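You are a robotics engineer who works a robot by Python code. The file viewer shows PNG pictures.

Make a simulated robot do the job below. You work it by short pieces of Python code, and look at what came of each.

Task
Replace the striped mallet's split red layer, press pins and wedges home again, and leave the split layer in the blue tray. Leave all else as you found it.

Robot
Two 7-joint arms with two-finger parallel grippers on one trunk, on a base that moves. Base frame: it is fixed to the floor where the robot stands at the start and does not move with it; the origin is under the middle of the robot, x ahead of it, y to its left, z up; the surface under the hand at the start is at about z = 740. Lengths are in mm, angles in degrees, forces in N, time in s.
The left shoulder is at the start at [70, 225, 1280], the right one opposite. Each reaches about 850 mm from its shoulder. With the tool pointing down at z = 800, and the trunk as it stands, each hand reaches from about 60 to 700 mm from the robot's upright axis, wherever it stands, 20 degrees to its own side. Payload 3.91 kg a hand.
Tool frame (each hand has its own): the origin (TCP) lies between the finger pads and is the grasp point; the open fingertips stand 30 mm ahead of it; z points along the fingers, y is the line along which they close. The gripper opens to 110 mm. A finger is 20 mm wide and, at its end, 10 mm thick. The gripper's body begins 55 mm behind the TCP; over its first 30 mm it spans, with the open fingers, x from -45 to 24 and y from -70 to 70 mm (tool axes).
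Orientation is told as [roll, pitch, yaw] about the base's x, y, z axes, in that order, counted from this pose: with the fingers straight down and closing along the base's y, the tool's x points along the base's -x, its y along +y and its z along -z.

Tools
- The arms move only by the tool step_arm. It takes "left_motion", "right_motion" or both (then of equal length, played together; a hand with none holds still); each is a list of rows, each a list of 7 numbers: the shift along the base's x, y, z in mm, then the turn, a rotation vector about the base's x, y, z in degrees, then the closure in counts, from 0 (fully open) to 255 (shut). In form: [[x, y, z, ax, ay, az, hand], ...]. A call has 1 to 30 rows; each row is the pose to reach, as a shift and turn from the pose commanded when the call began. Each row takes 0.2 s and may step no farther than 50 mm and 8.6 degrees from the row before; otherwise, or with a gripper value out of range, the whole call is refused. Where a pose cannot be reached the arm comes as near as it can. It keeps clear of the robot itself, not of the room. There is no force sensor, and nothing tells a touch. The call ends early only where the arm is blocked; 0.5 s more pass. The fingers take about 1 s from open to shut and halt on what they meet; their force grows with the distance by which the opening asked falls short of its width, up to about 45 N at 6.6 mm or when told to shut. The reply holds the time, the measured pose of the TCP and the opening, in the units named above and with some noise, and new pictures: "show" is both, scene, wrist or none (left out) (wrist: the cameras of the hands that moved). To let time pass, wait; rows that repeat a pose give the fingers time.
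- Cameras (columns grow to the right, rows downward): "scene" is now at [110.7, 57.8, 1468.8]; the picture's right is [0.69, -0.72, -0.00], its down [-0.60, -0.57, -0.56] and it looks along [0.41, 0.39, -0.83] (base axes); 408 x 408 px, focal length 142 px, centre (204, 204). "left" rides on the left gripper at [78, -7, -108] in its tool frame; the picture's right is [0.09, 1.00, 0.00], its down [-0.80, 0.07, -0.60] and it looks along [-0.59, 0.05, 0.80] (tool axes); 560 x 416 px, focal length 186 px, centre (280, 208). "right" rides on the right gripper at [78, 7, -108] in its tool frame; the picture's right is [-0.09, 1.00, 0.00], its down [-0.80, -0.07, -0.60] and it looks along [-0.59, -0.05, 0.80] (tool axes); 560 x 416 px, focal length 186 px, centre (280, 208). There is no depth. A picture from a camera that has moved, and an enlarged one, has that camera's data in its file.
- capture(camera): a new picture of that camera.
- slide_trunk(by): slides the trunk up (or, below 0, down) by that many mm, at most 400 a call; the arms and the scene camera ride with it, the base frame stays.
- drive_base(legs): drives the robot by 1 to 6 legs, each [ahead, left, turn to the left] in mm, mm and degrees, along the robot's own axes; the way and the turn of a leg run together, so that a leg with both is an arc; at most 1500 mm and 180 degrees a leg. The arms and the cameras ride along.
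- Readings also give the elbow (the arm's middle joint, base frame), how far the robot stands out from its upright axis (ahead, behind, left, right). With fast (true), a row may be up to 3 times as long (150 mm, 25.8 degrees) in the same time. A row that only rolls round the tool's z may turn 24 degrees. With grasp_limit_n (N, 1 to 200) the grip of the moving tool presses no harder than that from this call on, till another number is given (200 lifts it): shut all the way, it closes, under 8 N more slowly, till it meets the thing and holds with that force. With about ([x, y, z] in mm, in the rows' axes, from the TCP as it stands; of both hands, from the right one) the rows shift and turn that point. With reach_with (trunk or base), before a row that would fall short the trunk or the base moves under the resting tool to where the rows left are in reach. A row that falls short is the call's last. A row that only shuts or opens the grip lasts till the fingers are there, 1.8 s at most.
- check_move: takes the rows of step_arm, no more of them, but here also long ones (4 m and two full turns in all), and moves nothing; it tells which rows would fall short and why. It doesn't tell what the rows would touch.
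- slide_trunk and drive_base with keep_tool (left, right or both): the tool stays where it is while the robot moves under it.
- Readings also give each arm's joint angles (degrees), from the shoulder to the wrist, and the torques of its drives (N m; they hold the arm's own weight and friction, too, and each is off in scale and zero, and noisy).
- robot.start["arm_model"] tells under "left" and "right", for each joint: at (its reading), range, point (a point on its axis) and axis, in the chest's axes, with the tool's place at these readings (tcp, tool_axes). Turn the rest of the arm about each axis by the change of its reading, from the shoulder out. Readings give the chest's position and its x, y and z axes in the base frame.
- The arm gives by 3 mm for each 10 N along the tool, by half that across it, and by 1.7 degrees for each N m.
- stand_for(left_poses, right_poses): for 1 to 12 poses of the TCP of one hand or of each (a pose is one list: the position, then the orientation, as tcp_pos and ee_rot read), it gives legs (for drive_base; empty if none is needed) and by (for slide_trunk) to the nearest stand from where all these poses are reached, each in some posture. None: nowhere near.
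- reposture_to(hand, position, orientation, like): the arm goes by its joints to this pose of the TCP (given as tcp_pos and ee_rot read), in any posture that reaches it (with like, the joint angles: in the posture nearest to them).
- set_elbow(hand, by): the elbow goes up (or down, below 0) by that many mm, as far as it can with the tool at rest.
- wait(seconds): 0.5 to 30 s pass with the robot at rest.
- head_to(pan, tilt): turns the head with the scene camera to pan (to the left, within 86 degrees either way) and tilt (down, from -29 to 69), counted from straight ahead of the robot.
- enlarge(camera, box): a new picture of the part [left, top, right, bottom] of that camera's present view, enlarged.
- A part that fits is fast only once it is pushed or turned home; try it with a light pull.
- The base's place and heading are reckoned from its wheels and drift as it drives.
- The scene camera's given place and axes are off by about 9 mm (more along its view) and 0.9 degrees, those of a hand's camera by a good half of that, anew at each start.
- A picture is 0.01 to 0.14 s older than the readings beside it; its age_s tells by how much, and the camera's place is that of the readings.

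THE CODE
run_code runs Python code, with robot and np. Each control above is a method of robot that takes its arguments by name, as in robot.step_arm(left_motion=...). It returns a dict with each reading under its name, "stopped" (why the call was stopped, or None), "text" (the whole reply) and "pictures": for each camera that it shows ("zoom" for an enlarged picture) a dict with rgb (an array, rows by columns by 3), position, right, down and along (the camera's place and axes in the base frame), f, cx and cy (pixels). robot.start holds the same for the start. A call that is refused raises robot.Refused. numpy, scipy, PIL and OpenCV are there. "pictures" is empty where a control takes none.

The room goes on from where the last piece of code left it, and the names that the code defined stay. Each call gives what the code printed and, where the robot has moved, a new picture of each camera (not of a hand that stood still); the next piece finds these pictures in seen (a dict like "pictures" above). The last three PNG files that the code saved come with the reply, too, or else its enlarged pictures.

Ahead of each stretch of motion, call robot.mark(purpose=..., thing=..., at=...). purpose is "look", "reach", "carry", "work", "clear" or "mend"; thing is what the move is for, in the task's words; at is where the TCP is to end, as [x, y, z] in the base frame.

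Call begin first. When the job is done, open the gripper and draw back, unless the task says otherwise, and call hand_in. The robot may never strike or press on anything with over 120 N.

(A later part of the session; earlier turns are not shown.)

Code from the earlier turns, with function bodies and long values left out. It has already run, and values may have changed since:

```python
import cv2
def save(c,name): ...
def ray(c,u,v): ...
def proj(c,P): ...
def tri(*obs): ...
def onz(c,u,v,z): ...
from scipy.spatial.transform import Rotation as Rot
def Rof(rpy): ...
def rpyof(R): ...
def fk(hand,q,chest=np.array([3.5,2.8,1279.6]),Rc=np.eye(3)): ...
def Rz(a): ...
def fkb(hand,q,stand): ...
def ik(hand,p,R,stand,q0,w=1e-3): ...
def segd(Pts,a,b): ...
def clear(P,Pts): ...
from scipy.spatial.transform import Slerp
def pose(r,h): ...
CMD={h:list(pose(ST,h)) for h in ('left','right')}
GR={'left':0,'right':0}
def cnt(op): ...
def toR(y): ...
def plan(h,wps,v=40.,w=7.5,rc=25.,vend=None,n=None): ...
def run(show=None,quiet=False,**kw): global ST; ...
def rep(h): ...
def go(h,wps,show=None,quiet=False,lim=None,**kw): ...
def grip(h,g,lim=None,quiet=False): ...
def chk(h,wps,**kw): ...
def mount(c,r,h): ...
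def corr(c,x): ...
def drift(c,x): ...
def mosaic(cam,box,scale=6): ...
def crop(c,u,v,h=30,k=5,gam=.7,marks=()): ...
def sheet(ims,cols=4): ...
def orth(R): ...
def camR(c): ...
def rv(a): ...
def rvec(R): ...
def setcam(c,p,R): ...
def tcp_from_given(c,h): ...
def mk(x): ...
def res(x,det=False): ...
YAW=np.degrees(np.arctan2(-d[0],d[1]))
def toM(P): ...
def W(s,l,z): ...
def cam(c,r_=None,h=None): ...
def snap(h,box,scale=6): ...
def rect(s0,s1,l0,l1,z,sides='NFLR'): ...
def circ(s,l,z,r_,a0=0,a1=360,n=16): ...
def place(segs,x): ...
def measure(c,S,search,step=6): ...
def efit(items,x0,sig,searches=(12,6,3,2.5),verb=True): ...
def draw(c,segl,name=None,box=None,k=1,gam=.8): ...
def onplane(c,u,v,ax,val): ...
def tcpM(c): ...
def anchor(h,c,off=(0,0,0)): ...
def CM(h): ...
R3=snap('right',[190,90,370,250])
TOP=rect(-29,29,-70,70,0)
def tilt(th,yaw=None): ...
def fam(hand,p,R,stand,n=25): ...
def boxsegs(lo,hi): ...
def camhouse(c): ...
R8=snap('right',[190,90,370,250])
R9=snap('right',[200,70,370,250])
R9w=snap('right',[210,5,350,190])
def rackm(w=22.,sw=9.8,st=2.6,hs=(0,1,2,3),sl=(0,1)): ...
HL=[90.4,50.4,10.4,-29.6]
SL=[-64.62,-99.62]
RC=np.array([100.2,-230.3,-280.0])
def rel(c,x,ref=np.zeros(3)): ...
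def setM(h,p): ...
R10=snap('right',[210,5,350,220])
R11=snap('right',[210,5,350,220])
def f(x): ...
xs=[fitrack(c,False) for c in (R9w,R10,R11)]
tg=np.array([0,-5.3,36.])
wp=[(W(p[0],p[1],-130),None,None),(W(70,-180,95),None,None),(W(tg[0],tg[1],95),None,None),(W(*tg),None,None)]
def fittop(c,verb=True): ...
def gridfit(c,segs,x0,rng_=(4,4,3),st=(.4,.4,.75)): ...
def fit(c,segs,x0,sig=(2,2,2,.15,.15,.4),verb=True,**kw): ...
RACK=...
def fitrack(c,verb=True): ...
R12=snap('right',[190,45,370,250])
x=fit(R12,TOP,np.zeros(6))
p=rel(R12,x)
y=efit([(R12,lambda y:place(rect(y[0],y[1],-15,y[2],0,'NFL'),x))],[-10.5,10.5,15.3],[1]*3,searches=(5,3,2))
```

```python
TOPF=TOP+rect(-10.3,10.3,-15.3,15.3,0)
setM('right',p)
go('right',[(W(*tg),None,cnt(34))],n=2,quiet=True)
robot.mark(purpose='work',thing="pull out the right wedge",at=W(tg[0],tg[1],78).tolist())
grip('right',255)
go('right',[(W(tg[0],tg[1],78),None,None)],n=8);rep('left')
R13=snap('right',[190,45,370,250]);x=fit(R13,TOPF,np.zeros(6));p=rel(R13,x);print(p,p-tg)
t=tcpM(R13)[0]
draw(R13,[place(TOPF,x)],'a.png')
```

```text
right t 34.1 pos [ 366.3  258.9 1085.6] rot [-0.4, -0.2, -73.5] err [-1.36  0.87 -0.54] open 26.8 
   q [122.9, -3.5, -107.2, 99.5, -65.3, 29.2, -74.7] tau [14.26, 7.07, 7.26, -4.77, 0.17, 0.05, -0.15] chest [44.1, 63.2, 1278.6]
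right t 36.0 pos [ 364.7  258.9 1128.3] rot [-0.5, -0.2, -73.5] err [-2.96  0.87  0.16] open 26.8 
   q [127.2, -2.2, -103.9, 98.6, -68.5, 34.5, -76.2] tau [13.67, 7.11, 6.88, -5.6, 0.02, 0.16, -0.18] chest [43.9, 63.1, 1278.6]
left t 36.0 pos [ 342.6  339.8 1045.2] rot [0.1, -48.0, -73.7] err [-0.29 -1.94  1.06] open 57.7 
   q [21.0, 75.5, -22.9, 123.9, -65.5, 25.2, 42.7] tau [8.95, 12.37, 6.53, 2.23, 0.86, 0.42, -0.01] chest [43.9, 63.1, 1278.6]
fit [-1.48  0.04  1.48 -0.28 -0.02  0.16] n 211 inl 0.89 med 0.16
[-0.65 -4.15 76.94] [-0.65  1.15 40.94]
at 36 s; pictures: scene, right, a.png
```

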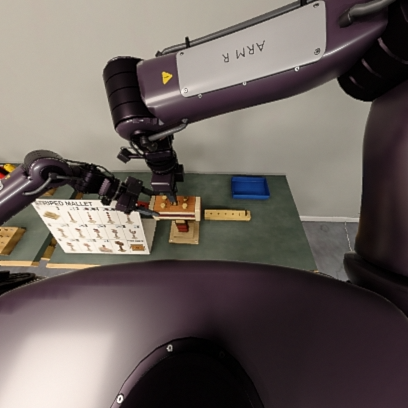

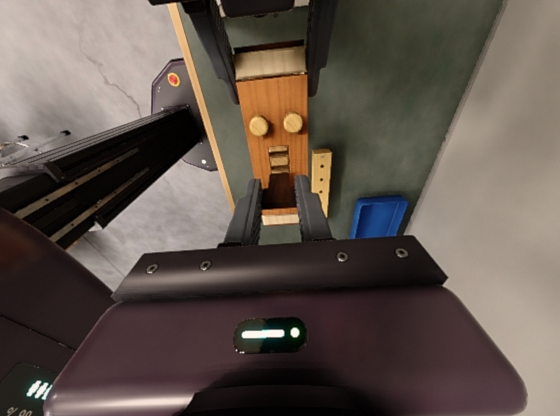

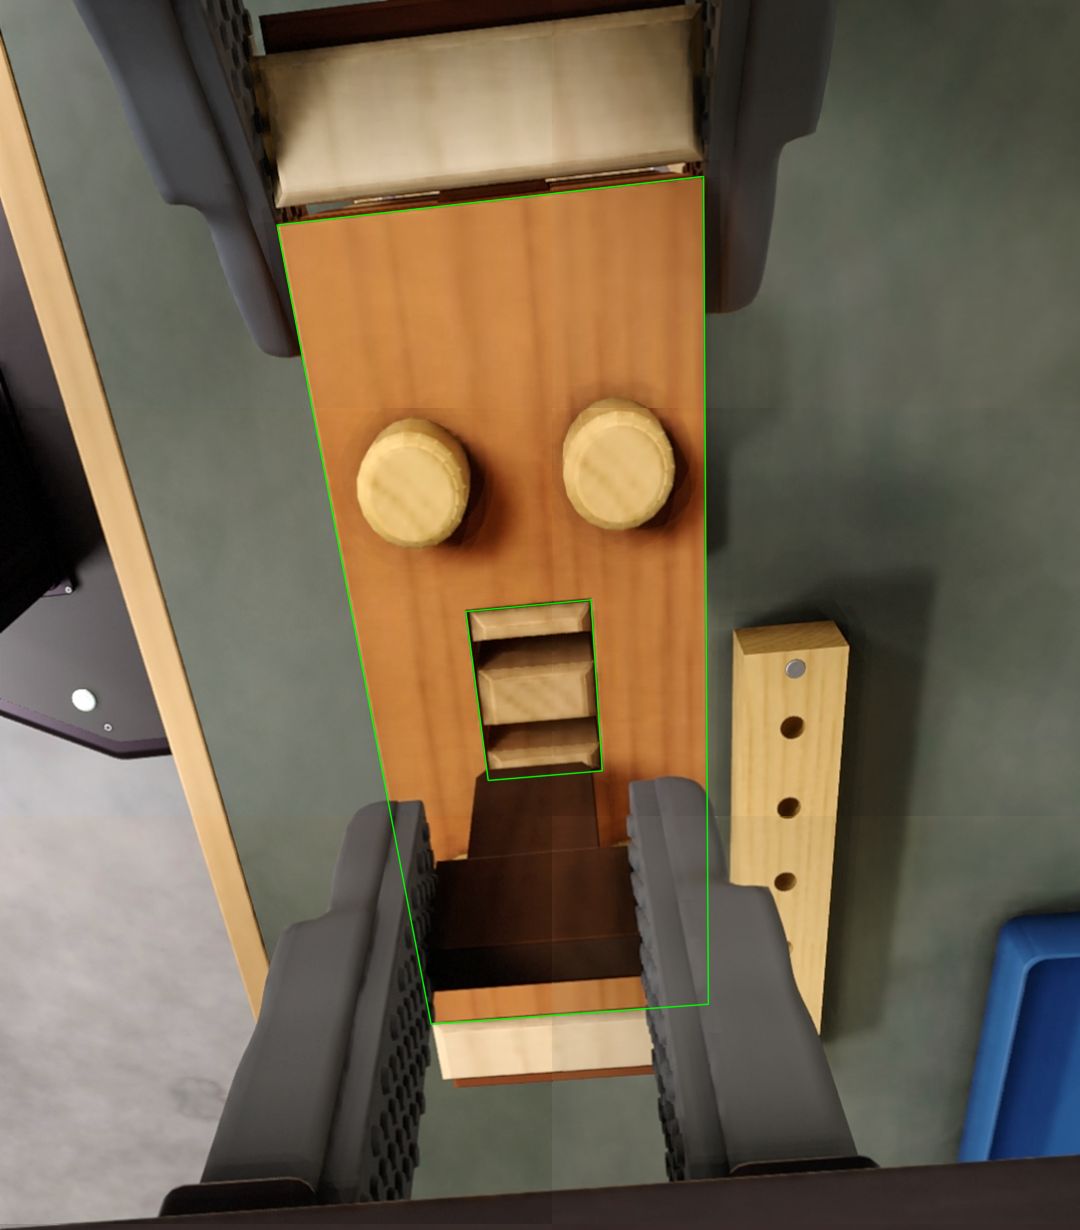

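```python
def wedgem(y,sg=1):
    # sg=+1: camera on +l side. origin: middle of the head's top
    hw,ht,hz,bw,bt,tz,tw,tt=y
    return [[(-11,sg*ht,0),(11,sg*ht,0)],[(-11,-sg*ht,0),(11,-sg*ht,0)],[(-12,sg*ht,-hz),(12,sg*ht,-hz)],
            [(-bw,sg*bt,-hz-4),(-bw,sg*bt,-tz+5)],[(bw,sg*bt,-hz-4),(bw,sg*bt,-tz+5)],[(-tw,sg*tt,-tz),(tw,sg*tt,-tz)]]
t9=tcpM(R9)
y=efit([(R9,lambda y:place(wedgem([13.7,y[0],y[1],y[2],2,y[3],7.5,1.]),np.r_[t9[0]+[y[4],-2.1,-10.3],-.0,0,0]))],[3.2,22.1,9.5,55,0],[.3,1,.3,2,.5],searches=(5,3,2))
WY=[13.7,y[0],y[1],y[2],2,y[3],7.5,1.]
setM('right',p)
tg=np.array([RC[0],RC[1]+SL[0]+2.1,-280+65+6])
robot.mark(purpose='carry',thing="right wedge to the rack's slot",at=W(tg[0],tg[1],-238).tolist())
wp=[(W(p[0],p[1],110),None,None),(W(70,-170,110),None,None),(W(tg[0],tg[1],-100),None,None),(W(*tg),None,None)]
go('right',wp,v=42,rc=30)
def seewedge(c,sg=1,off=(0,-2.1,-10.3)):
    t=tcpM(c)[0]
    xw=fit(c,wedgem(WY,sg),np.r_[t+off,0,0,0],sig=(1,1.5,1,1,.5,.5),rng_=(1.2,3,3))
    tip=xw[:3]+rv(xw[3:])@[0,0,-WY[5]];print('wedge top',xw[:3]-t,'tip',tip-t);return xw,tip
R14=snap('right',[210,5,350,220]);x=fitrack(R14);p=rel(R14,x,RC);print(p,p-tg)
xw,tip=seewedge(R14);print('tip - slot',tip-(x[:3]+[0,SL[0],0]))
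draw(R14,[place(RACK,x),place(wedgem(WY),xw)],'a.png',box=[100,700,750,1290])
```

```text
fit [ 3.26 22.18  9.53 55.46 -0.13] n 110 inl 0.97 med 0.32
right t 39.5 pos [544.4   9.1 841.9] rot [-0.4, -0.1, -73.5] err [-0.93 -1.66  0.76] open 26.8 
   q [89.2, 37.0, -122.5, 93.4, -57.1, -2.5, -123.2] tau [15.43, 1.49, 7.02, -1.03, 0.12, 0.05, -0.2] chest [44.6, 62.1, 1278.8]
fit [  99.34 -230.34 -278.89    0.25   -0.01   -0.08] n 197 inl 0.95 med 0.23
[  98.99 -294.32 -208.53] [-1.21 -1.5   0.47]
fit [  97.93 -298.2  -216.38   -0.26    0.04    0.1 ] n 111 inl 1.00 med 0.13
wedge top [-0.2  -3.83 -8.96] tip [ -0.24  -4.08 -64.42]
tip - slot [-1.45 -3.48  7.05]
at 40 s; pictures: scene, right, a.png
```

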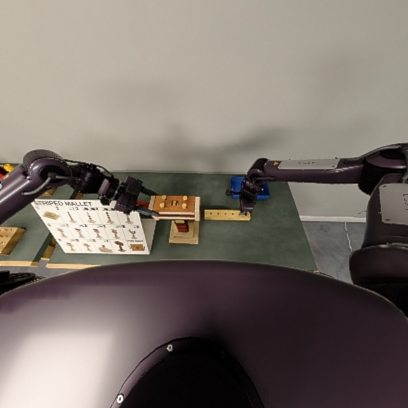

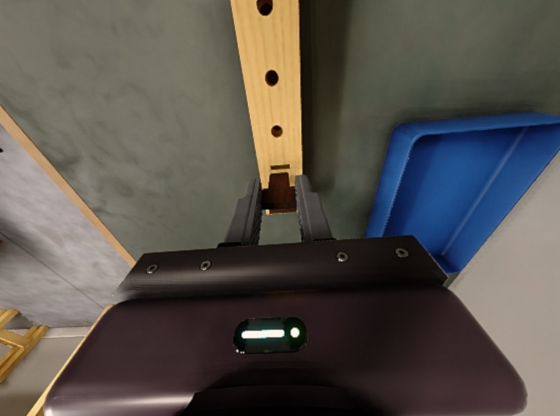

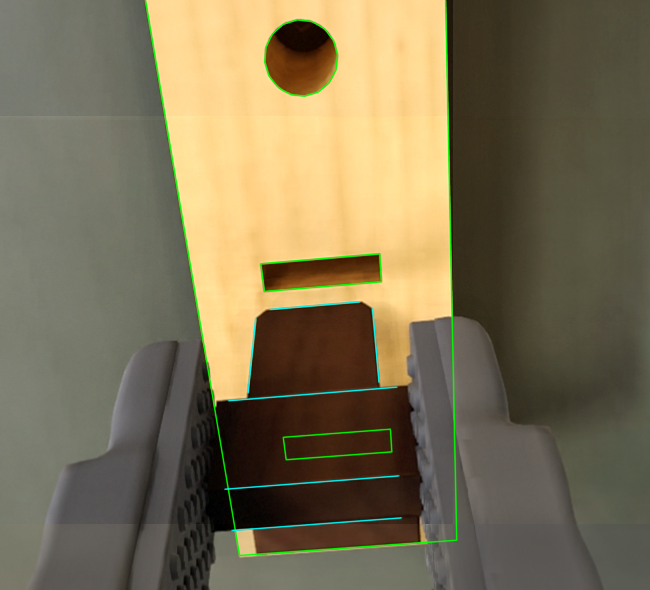

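```python
def nudge(h,d,g=None,**kw):
    return go(h,[(W(*(CM(h)+np.array(d,float))),None,g)],**kw)
nudge('right',[1.3,3.1,-5],n=2)
R15=snap('right',[210,5,350,220]);x=fitrack(R15);p=rel(R15,x,RC);print(p)
xw,tip=seewedge(R15,off=(0,-3.8,-9));e=tip-(x[:3]+[0,SL[0],0]);print('tip - slot',e)
if np.abs(e[:2]).max()<1.2:
    setM('right',p)
    go('right',[(W(*(p-[e[0],e[1],1])),None,None),(W(*(p-[e[0],e[1],e[2]+23])),None,None)],n=6,rc=.5)
    R16=snap('right',[210,5,350,220]);x=fitrack(R16);p=rel(R16,x,RC);print(p)
    draw(R16,[place(RACK,x)],'a.png',box=[100,700,750,1290])
else: draw(R15,[place(RACK,x),place(wedgem(WY),xw)],'a.png',box=[100,700,750,1290])
```

```text
right t 40.3 pos [545.1  13.6 838.3] rot [-0.5, -0.2, -73.6] err [-0.59 -0.51  2.16] open 26.8 
   q [88.4, 35.7, -122.5, 91.9, -56.8, -2.4, -123.2] tau [17.1, 1.34, 7.31, -0.92, 0.06, 0.23, -0.2] chest [44.5, 62.0, 1278.9]
fit [  99.16 -230.38 -279.24   -0.03    0.01   -0.15] n 179 inl 0.88 med 0.22
[ 101.37 -289.96 -213.39]
fit [ 100.25 -293.5  -221.09    0.49    0.34   -0.01] n 98 inl 0.79 med 0.25
wedge top [-0.09 -3.46 -8.46] tip [ -0.41  -2.98 -63.92]
tip - slot [0.76 1.98 2.68]
at 40 s; pictures: scene, right, a.png
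```

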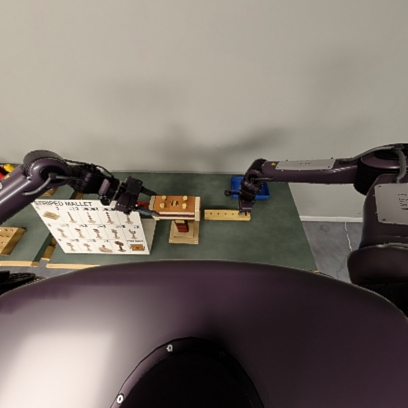

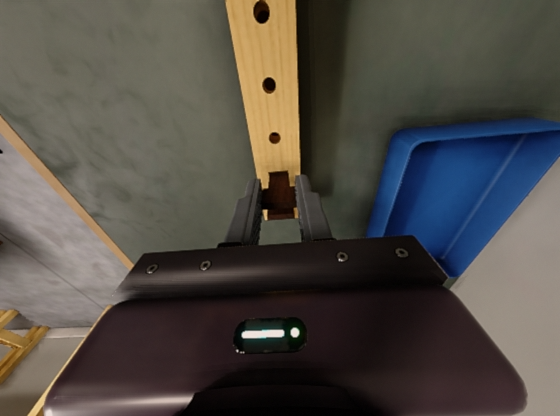

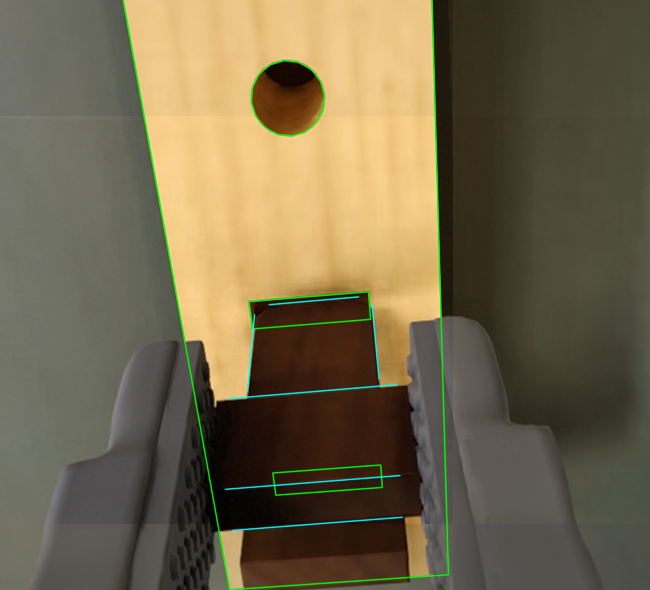

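```python
setM('right',p);e=np.array([.8,.9,2.2])
go('right',[(W(*(p-[e[0],e[1],1])),None,None),(W(*(p-[e[0],e[1],e[2]+23])),None,None)],n=6,rc=.5)
R16=snap('right',[210,5,350,220]);x=fitrack(R16);p=rel(R16,x,RC);print(p,p-CM('right'))
xw,tip=seewedge(R16,off=(0,-3.8,-9))
draw(R16,[place(RACK,x)],'a.png',box=[100,700,750,1290])
```

```text
right t 41.7 pos [542.4  12.5 812.7] rot [0.1, -0.2, -73.6] err [-2.72 -0.25  1.16] open 26.8 
   q [85.3, 34.6, -123.3, 89.5, -53.9, -3.9, -124.1] tau [14.18, 0.65, 6.87, 0.81, 0.41, 0.91, -0.21] chest [44.8, 61.9, 1278.9]
fit [  99.08 -230.33 -280.29    0.09   -0.03   -0.11] n 184 inl 0.91 med 0.21
[  99.41 -290.47 -237.66] [-1.17  0.39  0.93]
fit [  98.6  -293.88 -246.31    0.42   -0.38    0.11] n 93 inl 0.89 med 0.14
wedge top [ 0.3  -3.38 -8.36] tip [  0.67  -2.97 -63.83]
at 42 s; pictures: scene, right, a.png
```

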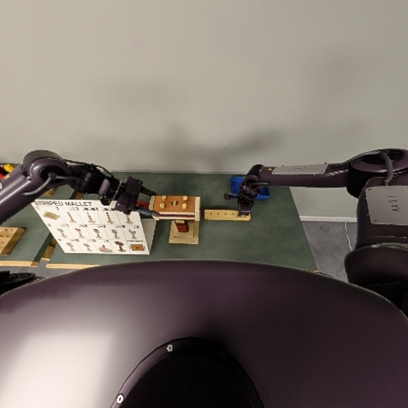

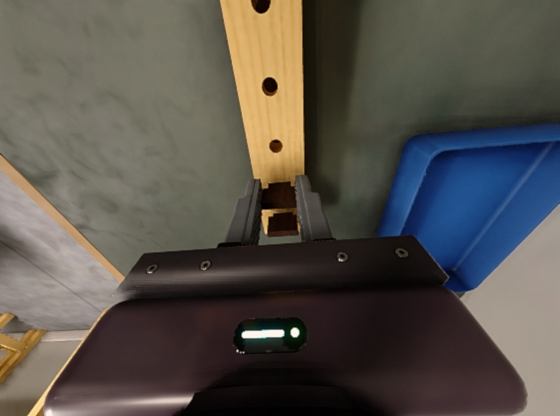

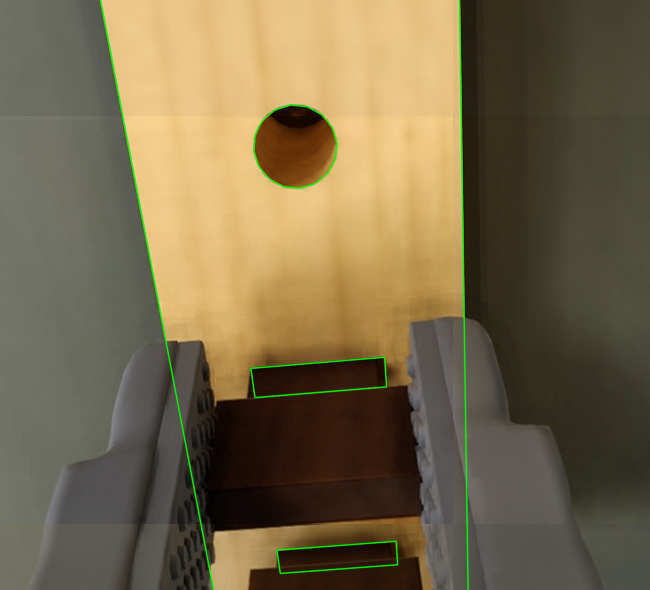

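```python
setM('right',p+[.5,-.2,-.5])
robot.mark(purpose='clear',thing="right wedge in the rack",at=W(p[0],p[1],-170).tolist())
grip('right',cnt(38),quiet=True)
PINS={'NL':(-15.15,36.8),'FL':(15.15,36.8),'NR':(-15.15,-36.8),'FR':(15.15,-36.8)}
tg=np.array([*PINS['NL'],47.])
q=CM('right')
wp=[(W(q[0],q[1],-130),None,None),(W(70,-180,90),None,cnt(24)),(W(tg[0]-1.3,tg[1],90),None,cnt(20)),(W(tg[0]-1.3,tg[1],tg[2]),None,None)]
robot.mark(purpose='reach',thing="near left pin",at=W(tg[0],tg[1],32).tolist())
go('right',wp,v=42,rc=30)
chk('right',[(W(tg[0]-1.3,tg[1],31),None,None)])
R17=snap('right',[190,90,370,250])
TOPP=TOPF+sum([circ(*PINS[k],12,6.5) for k in PINS],[])
x=fit(R17,TOPP,np.zeros(6));p=rel(R17,x);print(p,p-tg)
draw(R17,[place(TOPP,x)],'a.png')
S=snap('scene',[90,140,210,240]);draw(S,[],'b.png',k=1.5)
```

```text
right t 46.6 pos [ 337.7  295.  1096. ] rot [0.0, 0.0, -73.5] err [-2.24  1.27 -1.14] open 20.7 
   q [122.8, -10.3, -103.6, 93.7, -67.5, 30.6, -72.5] tau [13.44, 8.35, 7.23, -4.63, 0.11, 0.05, -0.15] chest [42.9, 63.4, 1279.7]
every row is in reach
fit [-1.3   2.63  0.49 -0.06 -0.02  0.21] n 210 inl 0.75 med 0.40
[-17.19  35.81  44.96] [-2.04 -0.99 -2.04]
at 47 s; pictures: scene, right, a.png, b.png
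```

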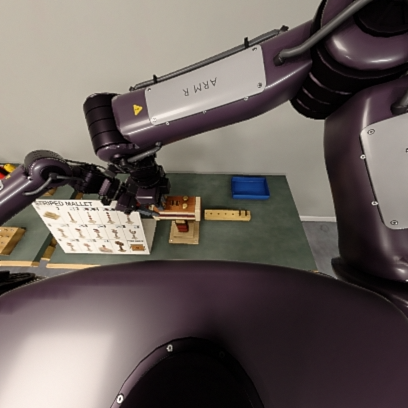

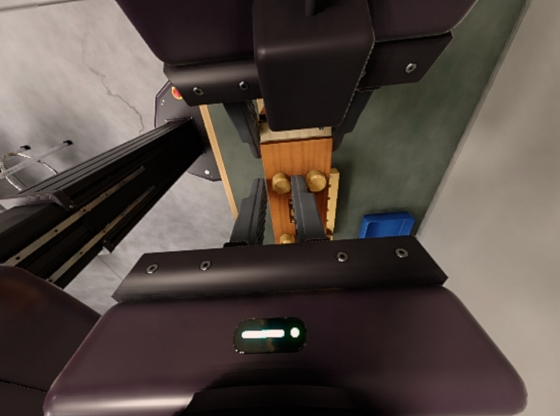

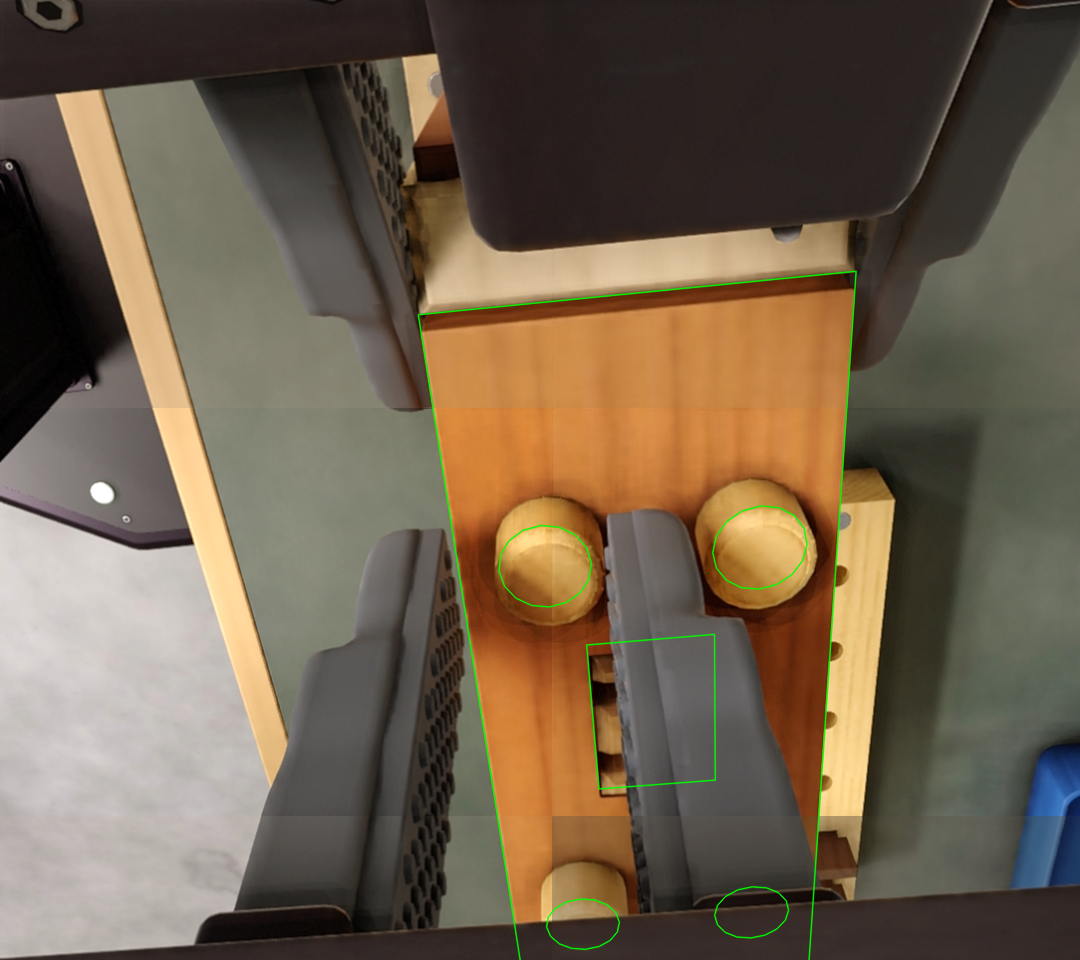

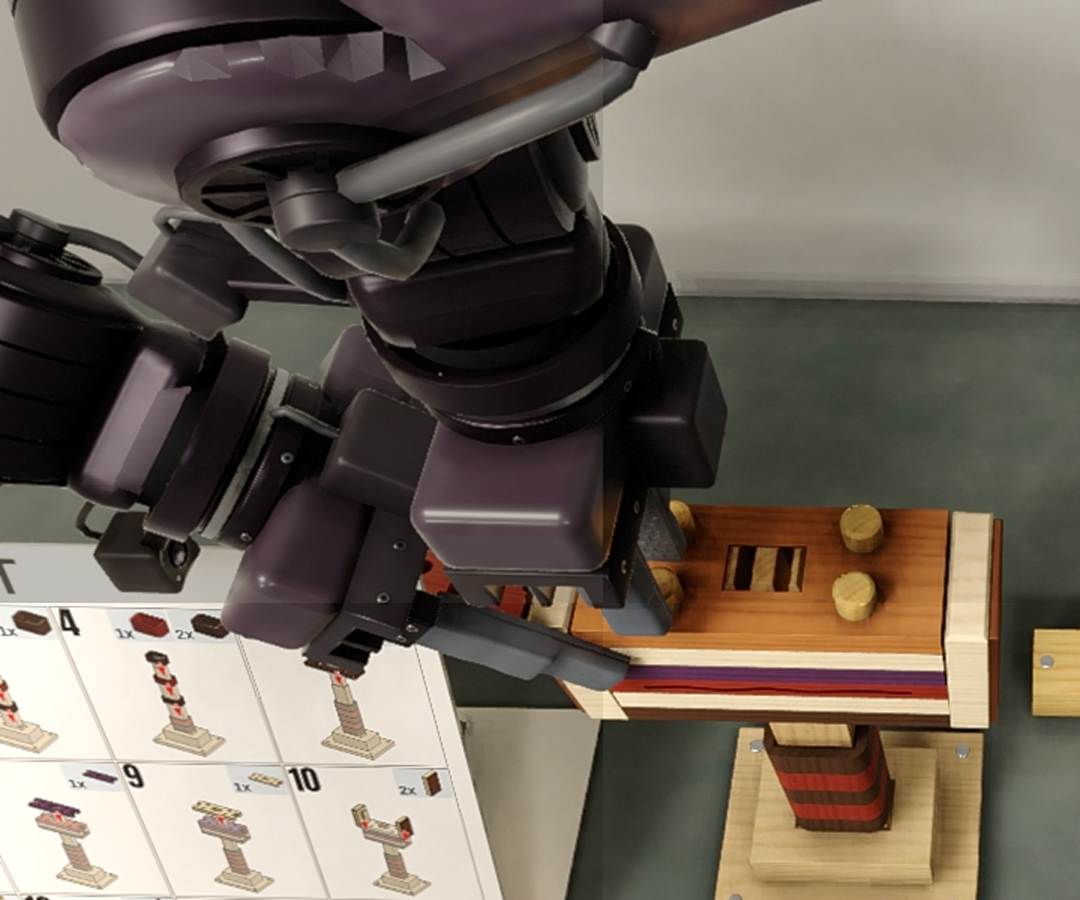

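```python
def headm(s,l,z=0,sg=1,near=True):
    a=0 if sg>0 else 180
    S=circ(s,l,z+12,6.5,n=12)+circ(s,l,z+10.5,8,a+170,a+215,3)+circ(s,l,z+10.5,8,a+325,a+370,3)
    if near: S+=circ(s,l,z,8,a+25,a+155,8)
    return S
def topm(pins): return TOPF+rect(-27,27,71.6,71.6,-1.2,'L')+sum([headm(*PINS[k]) for k in pins],[])
for c in (R12,R13): x=fit(c,topm(['NL','FL']),np.zeros(6))
M_=topm(['NL','FL','NR'])
x=fit(R17,M_,np.zeros(6));p=rel(R17,x);print(p,p-tg)
draw(R17,[place(M_,x)],'a.png',box=[330,230,930,930],k=1.5)
```

```text
fit [-1.77 -0.02  0.17  0.17 -0.02  0.12] n 384 inl 0.68 med 0.48
fit [-1.4   0.07  2.02  0.13  0.16  0.04] n 355 inl 0.72 med 0.41
fit [-1.26  0.47  0.63 -0.13  0.26  0.24] n 292 inl 0.66 med 0.48
[-17.23  37.97  44.82] [-2.08  1.17 -2.18]
at 47 s; pictures: a.png
```

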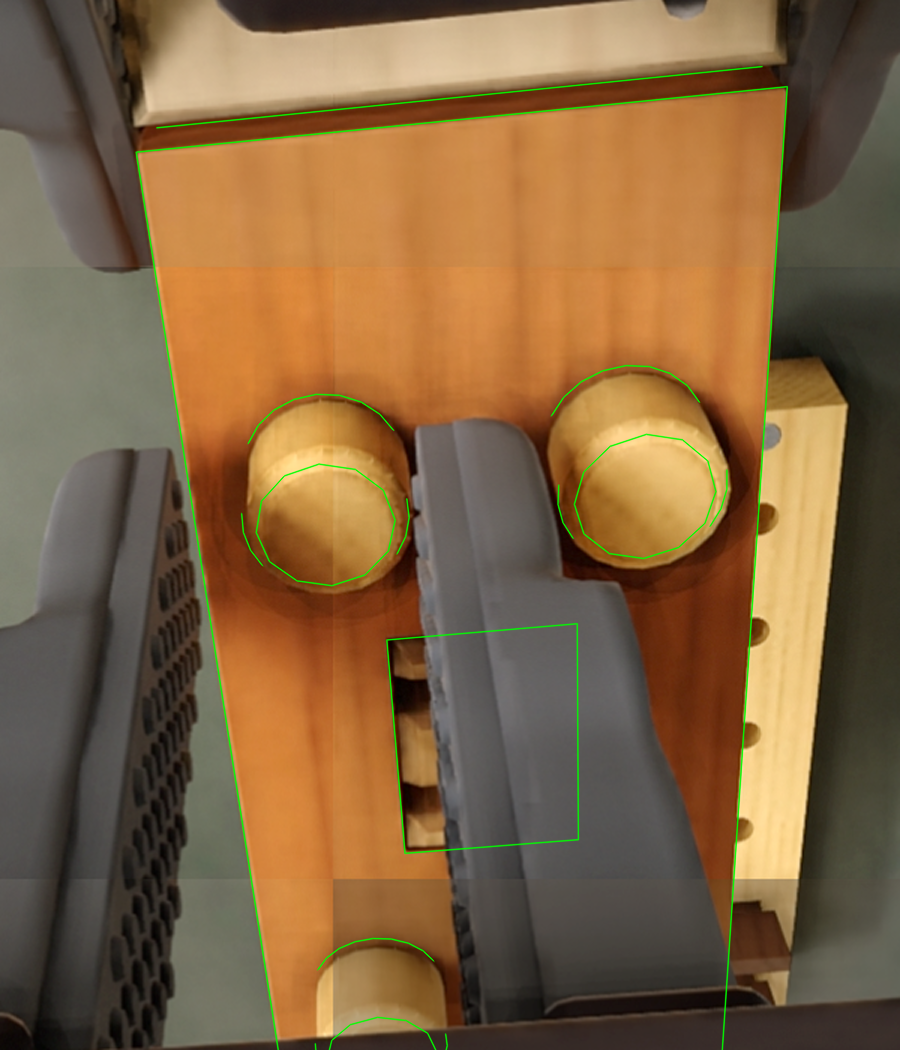

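```python
def headm(s,l,z=0,sg=1,near=True,r=7.7,ri=6.5,H=12,ch=1.2):
    a=0 if sg>0 else 180
    S=circ(s,l,z+H,ri,n=12)+circ(s,l,z+H-ch,r,a+170,a+215,3)+circ(s,l,z+H-ch,r,a+325,a+370,3)
    if near: S+=circ(s,l,z,r,a+25,a+155,8)
    return S
for c in (R12,R3,R8):
    x0=fit(c,TOPF if c is not R3 else TOP,np.zeros(6),verb=False)
    efit([(c,lambda y:place(headm(y[0],y[1],r=y[4],ri=y[5],H=y[6])+headm(y[2],y[3],r=y[4],ri=y[5],H=y[6]),x0))],[-15,36.5,15.2,36.5,7.7,6.5,12],[1]*7,searches=(4,3,2))
```

```text
fit [-14.85  36.61  15.37  36.55   7.99   6.55  12.11] n 142 inl 0.82 med 0.36
fit [-15.05  36.44  15.33  36.57   7.48   6.77  11.05] n 70 inl 0.63 med 0.72
fit [-14.93  36.69  15.26  36.62   7.98   6.58  12.06] n 101 inl 0.78 med 0.35
at 47 s; pictures: none, as the robot has not moved
```

```python
PINS={'NL':(-15.,36.6),'FL':(15.2,36.6),'NR':(-15.,-36.6),'FR':(15.2,-36.6)}
def headm(s,l,z=0,sg=1,near=True,r=8.,ri=6.55,H=12,ch=1.45):
    a=0 if sg>0 else 180
    S=circ(s,l,z+H,ri,n=12)+circ(s,l,z+H-ch,r,a+170,a+215,3)+circ(s,l,z+H-ch,r,a+325,a+370,3)
    if near: S+=circ(s,l,z,r,a+25,a+155,8)
    return S
M_=topm(['NL','FL','NR']);x=fit(R17,M_,np.zeros(6));p=rel(R17,x);print(p)
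setM('right',p);tg=np.array([*PINS['NL'],32.])
go('right',[(W(tg[0]-.3,tg[1],p[2]-.5),None,None),(W(tg[0]-.3,tg[1],tg[2]),None,None)],n=5,rc=.5)
R18=snap('right',[190,90,370,250]);x=fit(R18,M_,np.zeros(6));p=rel(R18,x);print(p,p-tg)
draw(R18,[place(M_,x)],'a.png',box=[330,230,930,930],k=1.2)
```

```text
fit [-1.26  0.48  0.54 -0.03  0.28  0.23] n 295 inl 0.57 med 0.59
[-17.23  37.96  44.9 ]
right t 47.8 pos [ 342.4  294.5 1084.4] rot [0.0, 0.0, -73.5] err [1.3  0.63 2.26] open 20.7 
   q [121.5, -10.4, -104.8, 93.7, -66.7, 29.4, -72.7] tau [13.16, 7.26, 6.97, -4.65, 0.17, 0.04, -0.14] chest [43.0, 63.3, 1279.7]
fit [-0.87 -0.15  0.93  0.31  0.44  0.12] n 265 inl 0.57 med 0.82
[-14.02  35.95  33.15] [ 0.98 -0.65  1.15]
at 48 s; pictures: scene, right, a.png
```

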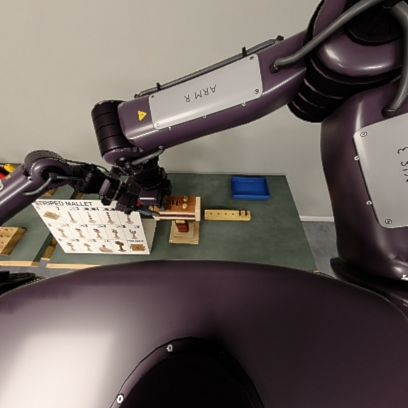

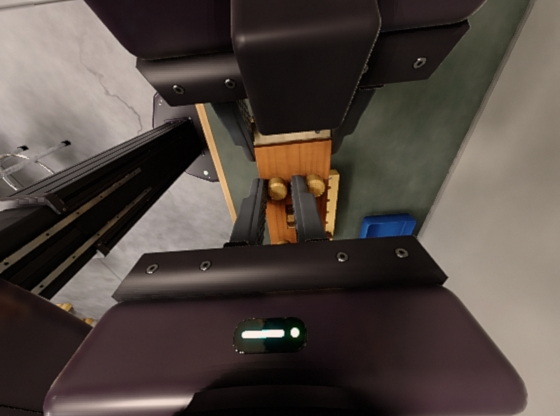

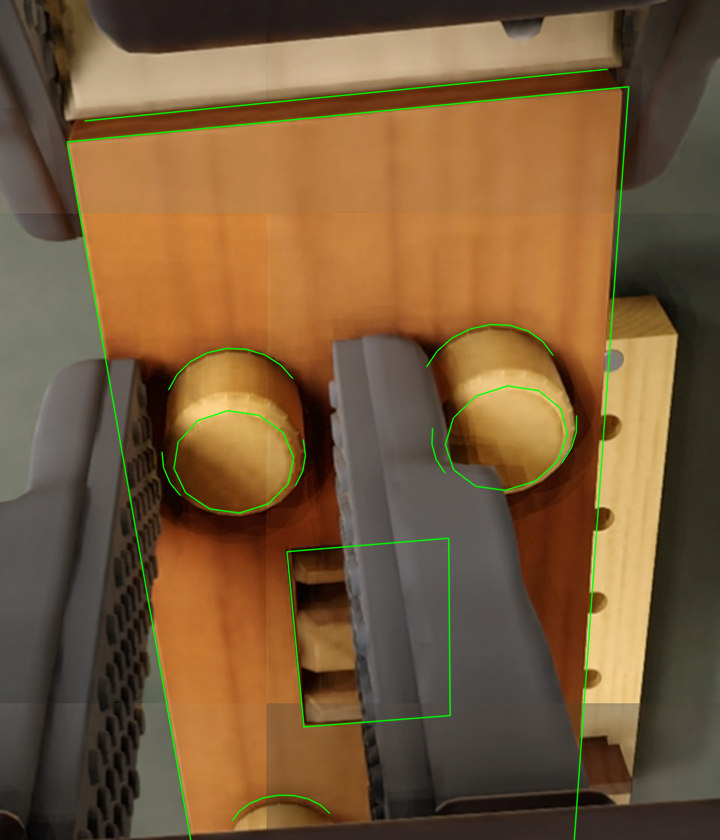

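```python
def plan(h,wps,v=40.,w=7.5,rc=25.,n=None,soft=True):
    p0,R0_=CMD[h];Ps=[p0];Rs=[R0_];Gs=[GR[h]]
    for p,y,g in wps:
        Ps.append(np.array(p,float));Rs.append(Rs[-1] if y is None else toR(y));Gs.append(Gs[-1] if g is None else g)
    vs=np.broadcast_to(v,len(wps))
    L=[max(np.linalg.norm(Ps[i+1]-Ps[i])/vs[i],np.degrees(Rot.from_matrix(Rs[i+1]@Rs[i].T).magnitude())/w,1e-3) for i in range(len(wps))]
    T=np.r_[0,np.cumsum(L)];Ps=np.array(Ps)
    sl=Slerp(T,Rot.from_matrix(Rs));rcs=np.broadcast_to(rc,max(1,len(wps)-1))
    def pos(t):
        for i in range(1,len(T)-1):
            d0=min(rcs[i-1]/vs[i-1],L[i-1]/2);d1=min(rcs[i-1]/vs[i],L[i]/2)
            if T[i]-d0<t<T[i]+d1:
                a=Ps[i]+(Ps[i-1]-Ps[i])*d0/L[i-1];b=Ps[i]+(Ps[i+1]-Ps[i])*d1/L[i]
                u=.5*(t-T[i]+d0)/d0 if t<T[i] else .5+.5*(t-T[i])/d1
                return (1-u)**2*a+2*u*(1-u)*Ps[i]+u*u*b
        return np.array([np.interp(t,T,Ps[:,k]) for k in range(3)])
    if n is None and T[-1]>3 and soft:
        tail=[.7,.42,.2,.07];k=int(np.ceil(T[-1]-.5-sum(tail)));sp=np.r_[.5,np.ones(max(k,0)),tail]
    else:
        N=max(1,n or int(np.ceil(T[-1]+(1.4 if T[-1]>1.5 else 0)-1e-6)));sp=np.ones(N)
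        if N>=3: sp[0]=.5;sp[-1]=.3;sp[-2]=.75
    ts=np.cumsum(sp)/sp.sum()*T[-1];ts[-1]=T[-1]
    rows=[]
    for t in ts:
        R=sl(min(t,T[-1])).as_matrix()
        rows.append(list(pos(t)-p0)+list(np.degrees(Rot.from_matrix(R@R0_.T).as_rotvec()))+[float(np.interp(t,T,Gs))])
    return [[float(x) for x in r_] for r_ in rows]
def blend(h,p,k=.5): setM(h,CM(h)+k*(np.array(p)-CM(h)))
blend('right',p,.7)
robot.mark(purpose='work',thing="pull out the near left pin",at=W(tg[0],tg[1],135).tolist())
go('right',[(W(*tg),None,255)],n=1,quiet=True);grip('right',255)
R19=snap('right',[220,120,340,250])
go('right',[(W(tg[0],tg[1],50),None,None),(W(tg[0],tg[1],135),None,None)],v=[5,16]);rep('left')
R20=snap('right',[190,60,370,250]);print(tcpM(R20))
S20=snap('scene',[120,140,210,230])
draw(R20,[],'a.png');draw(S20,[],'b.png',k=1.5)
```

```text
right t 48.9 pos [ 340.8  293.8 1082.3] rot [-0.1, 0.0, -73.5] err [-0.58 -0.15  0.16] open 14.4 
   q [121.4, -10.5, -104.9, 93.7, -66.7, 29.3, -72.6] tau [13.51, 7.69, 6.89, -4.88, 0.1, 0.1, -0.2] chest [43.0, 63.3, 1279.7]
right t 51.7 pos [ 339.   294.1 1188.4] rot [-0.1, 0.0, -73.5] err [-2.38  0.15  3.26] open 14.4 
   q [135.2, -8.6, -100.5, 90.0, -70.7, 44.4, -76.6] tau [12.56, 9.07, 5.73, -6.15, 0.17, 0.2, -0.13] chest [42.8, 63.1, 1279.7]
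left t 51.7 pos [ 341.8  340.5 1044.5] rot [0.1, -48.2, -73.7] err [-1.09 -1.24  0.36] open 57.7 
   q [21.1, 75.5, -23.1, 123.9, -65.4, 25.1, 42.7] tau [9.15, 12.33, 6.38, 2.03, 0.78, 0.47, 0.0] chest [42.8, 63.1, 1279.7]
(array([-17.16,  36.92, 138.31]), array([ -0.06,   0.  , -90.04]))
at 52 s; pictures: scene, right, a.png, b.png
```

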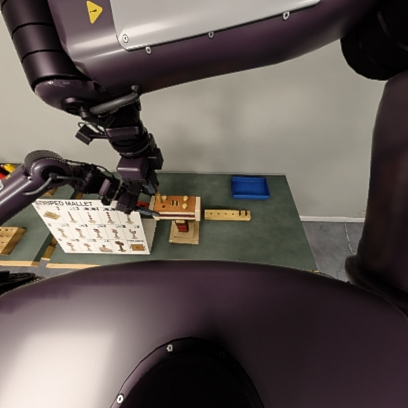

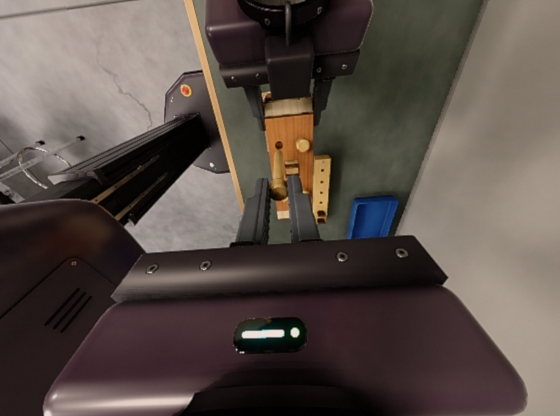

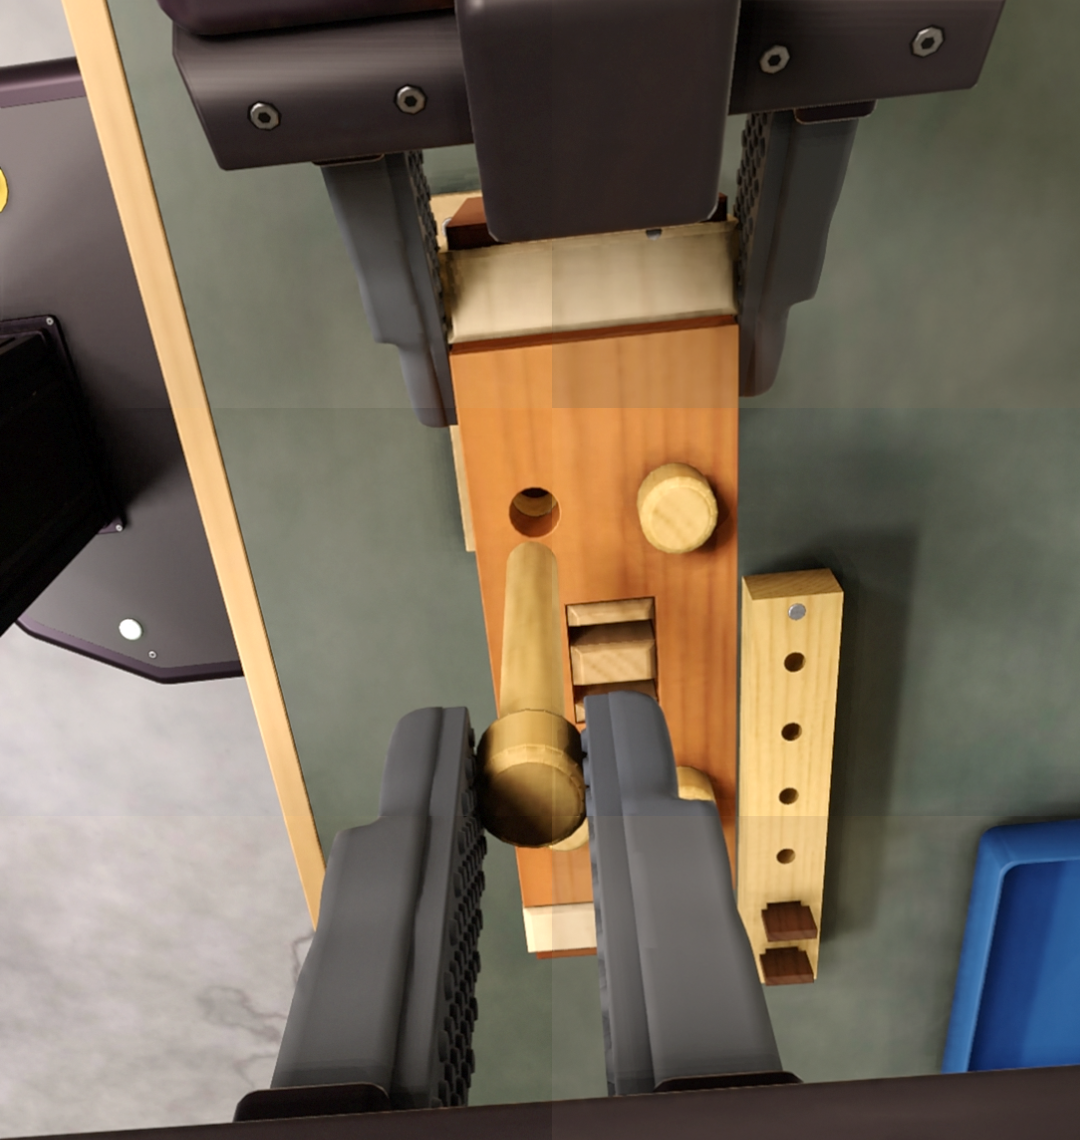

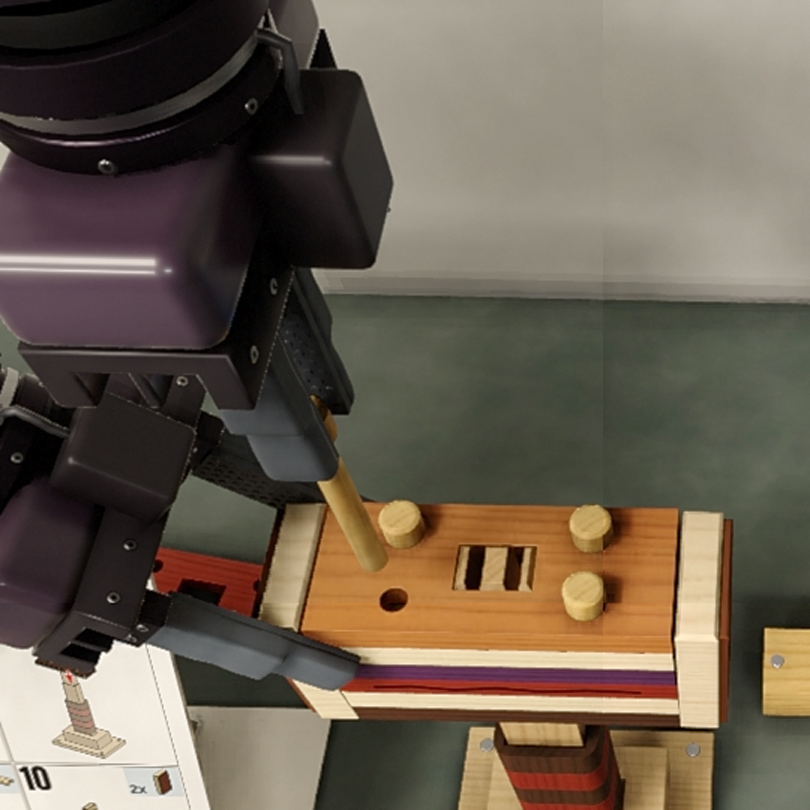

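```python
def pinm(c,x,Lp=92.,rs=5.,rt=3.5,ct=1.5,head=True,z0=-30,tip=True):
    """x: s,l,z of the head's top, then lean about s and l"""
    xx=np.r_[x[:5],0]
    cp=rv(xx[3:]).T@(toM(c['position'])-xx[:3]);D=np.hypot(cp[0],cp[1]);a=np.degrees(np.arctan2(cp[1],cp[0]))
    b=np.degrees(np.arccos(rs/D));S=[]
    for sg in (-1,1):
        u=rs*np.array([np.cos(np.radians(a+sg*b)),np.sin(np.radians(a+sg*b))])
        S.append([(*u,z0),(*u,-Lp+ct+2)])
    if tip: S+=circ(0,0,-Lp+ct,rs,a-70,a+70,7)
    if head: S+=circ(0,0,0,6.55,a-60,a+60,5)+circ(0,0,0,6.55,a+140,a+220,4)+circ(0,0,-12,8,a-50,a+50,6)+circ(0,0,-1.45,8,a+120,a+150,2)+circ(0,0,-1.45,8,a+210,a+240,2)
    return place(S,xx)
HOLES={k:circ(*PINS[k],0,5.3) for k in PINS}
M_=TOPF+HOLES['NL']+headm(*PINS['FL'])+rect(-27,27,71.6,71.6,-1.2,'L')
xa=fit(R20,M_,np.zeros(6));p=rel(R20,xa);print(p)
efit([(R20,lambda y:place(circ(y[0],y[1],0,y[2]),xa))],[-15,36.6,5.3],[1,1,1],searches=(4,3,2))
MS_=rect(-29,29,-70,70,0,'NFR')+rect(-10.3,10.3,-15.3,15.3,0)+HOLES['NL']+[[(-29,-65,z),(-29,40,z)] for z in (-14,-28,-42,-56,-70)]
xs=fit(S20,MS_,np.zeros(6),sig=(2,2,2,.2,.2,.3))
def pf(y,x_,c,**kw): return pinm(c,np.r_[y[:3]+x_[:3],y[3:5]],**kw)
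y=efit([(R20,lambda y:pf(y,xa,R20,Lp=y[5],rs=y[6])),(S20,lambda y:pf(y,xs,S20,Lp=y[5],rs=y[6],head=False,z0=-35))],np.r_[p+[0,0,-20],0,0,94,5],[1,1,1,2,1,6,.5],searches=(10,6,3,2))
print('in hand',y[:3]-p)
save(np.hstack([draw(R20,[place(M_,xa),pf(y,xa,R20,Lp=y[5],rs=y[6])],box=[400,450,700,880],k=2),draw(S20,[place(MS_,xs),pf(y,xs,S20,Lp=y[5],rs=y[6],head=False,z0=-35)],box=[170,250,320,465],k=4)]),'a.png')
```

```text
fit [-1.53  0.9   0.76 -0.43 -0.05  0.36] n 261 inl 0.71 med 0.51
[-15.63  36.02 137.55]
fit [-15.1   36.79   5.45] n 16 inl 1.00 med 0.20
fit [-0.37 -1.01  1.03  0.07  0.34  0.08] n 252 inl 0.90 med 0.32
fit [-15.07  36.75 119.89   0.79  -0.02  91.01   5.47] n 94 inl 0.71 med 0.34
in hand [  0.56   0.73 -17.65]
at 52 s; pictures: a.png
```

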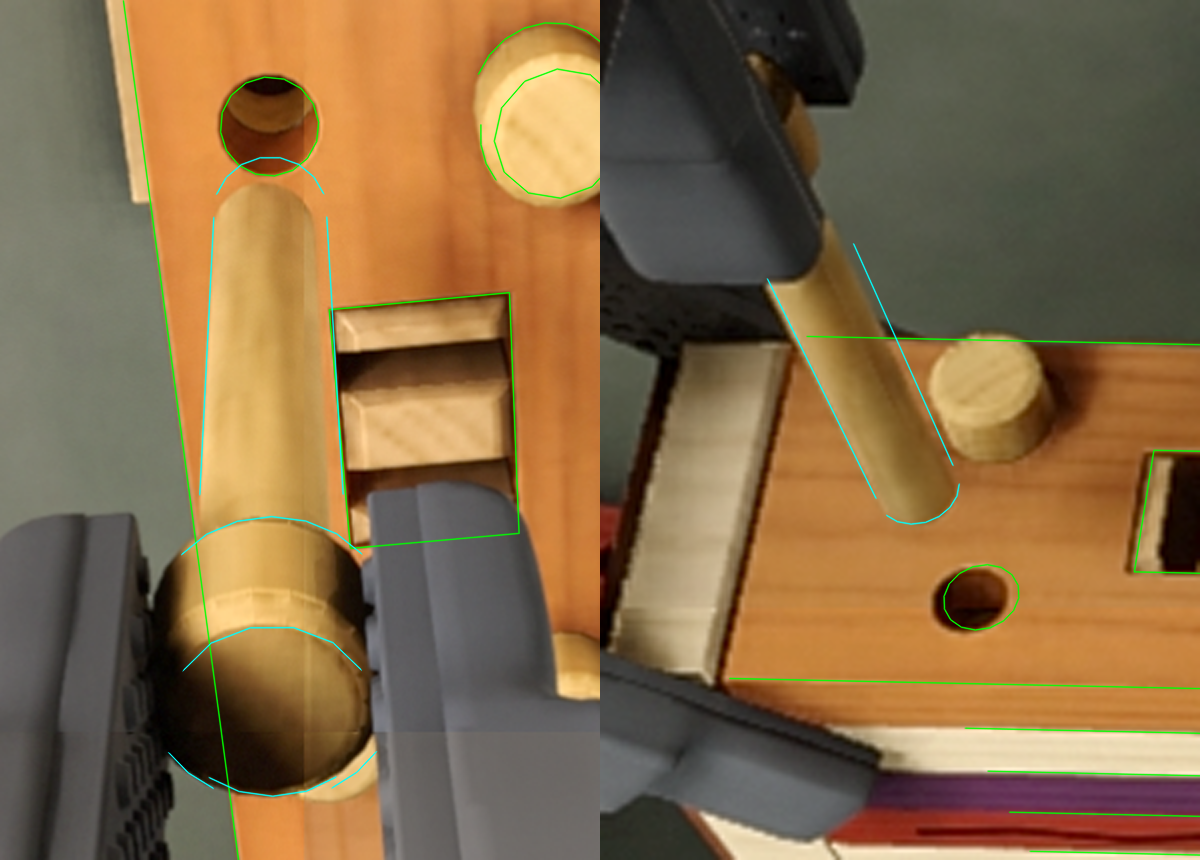

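```python
M_=TOPF+circ(-15.1,36.7,0,5.48)+headm(*PINS['FL'])
xa=fit(R20,M_,np.zeros(6),sig=(2,2,2,.05,.05,.3));p=rel(R20,xa);print(p)
MS_=rect(-29,29,-70,70,0,'FR')+rect(-10.3,10.3,-15.3,15.3,0)+circ(-15.1,36.7,0,5.48)+[[(-29,-65,z),(-29,40,z)] for z in (-14,-28,-42,-56,-70)]
xs=efit([(S20,lambda x:place(MS_,x))],[-1.5,0,0,0,0,0],(1,1,1,.05,.05,.2),searches=(3,2,2))
y=efit([(R20,lambda y:pf(y,xa,R20,Lp=y[5],rs=y[6])),(S20,lambda y:pf(y,xs,S20,Lp=y[5],rs=y[6],head=False,z0=-38))],np.r_[p+[0,0,-20],0,0,87,4.95],[.5,.5,.5,1,.5,3,.1],searches=(4,3,2))
print('in hand',y[:3]-p)
save(np.hstack([draw(R20,[place(M_,xa),pf(y,xa,R20,Lp=y[5],rs=y[6])],box=[400,450,700,880],k=2),draw(S20,[place(MS_,xs),pf(y,xs,S20,Lp=y[5],rs=y[6],head=False,z0=-35)],box=[170,250,370,465],k=4)]),'a.png')
```

```text
fit [-1.52  0.64  0.42 -0.06  0.01  0.35] n 218 inl 0.78 med 0.24
[-15.64  36.28 137.89]
fit [-0.61 -0.99  1.17  0.01  0.02 -0.  ] n 214 inl 0.91 med 0.34
fit [-15.74  35.93 117.94   0.59   0.03  87.41   4.98] n 103 inl 0.80 med 0.26
in hand [ -0.1   -0.35 -19.95]
at 52 s; pictures: a.png
```

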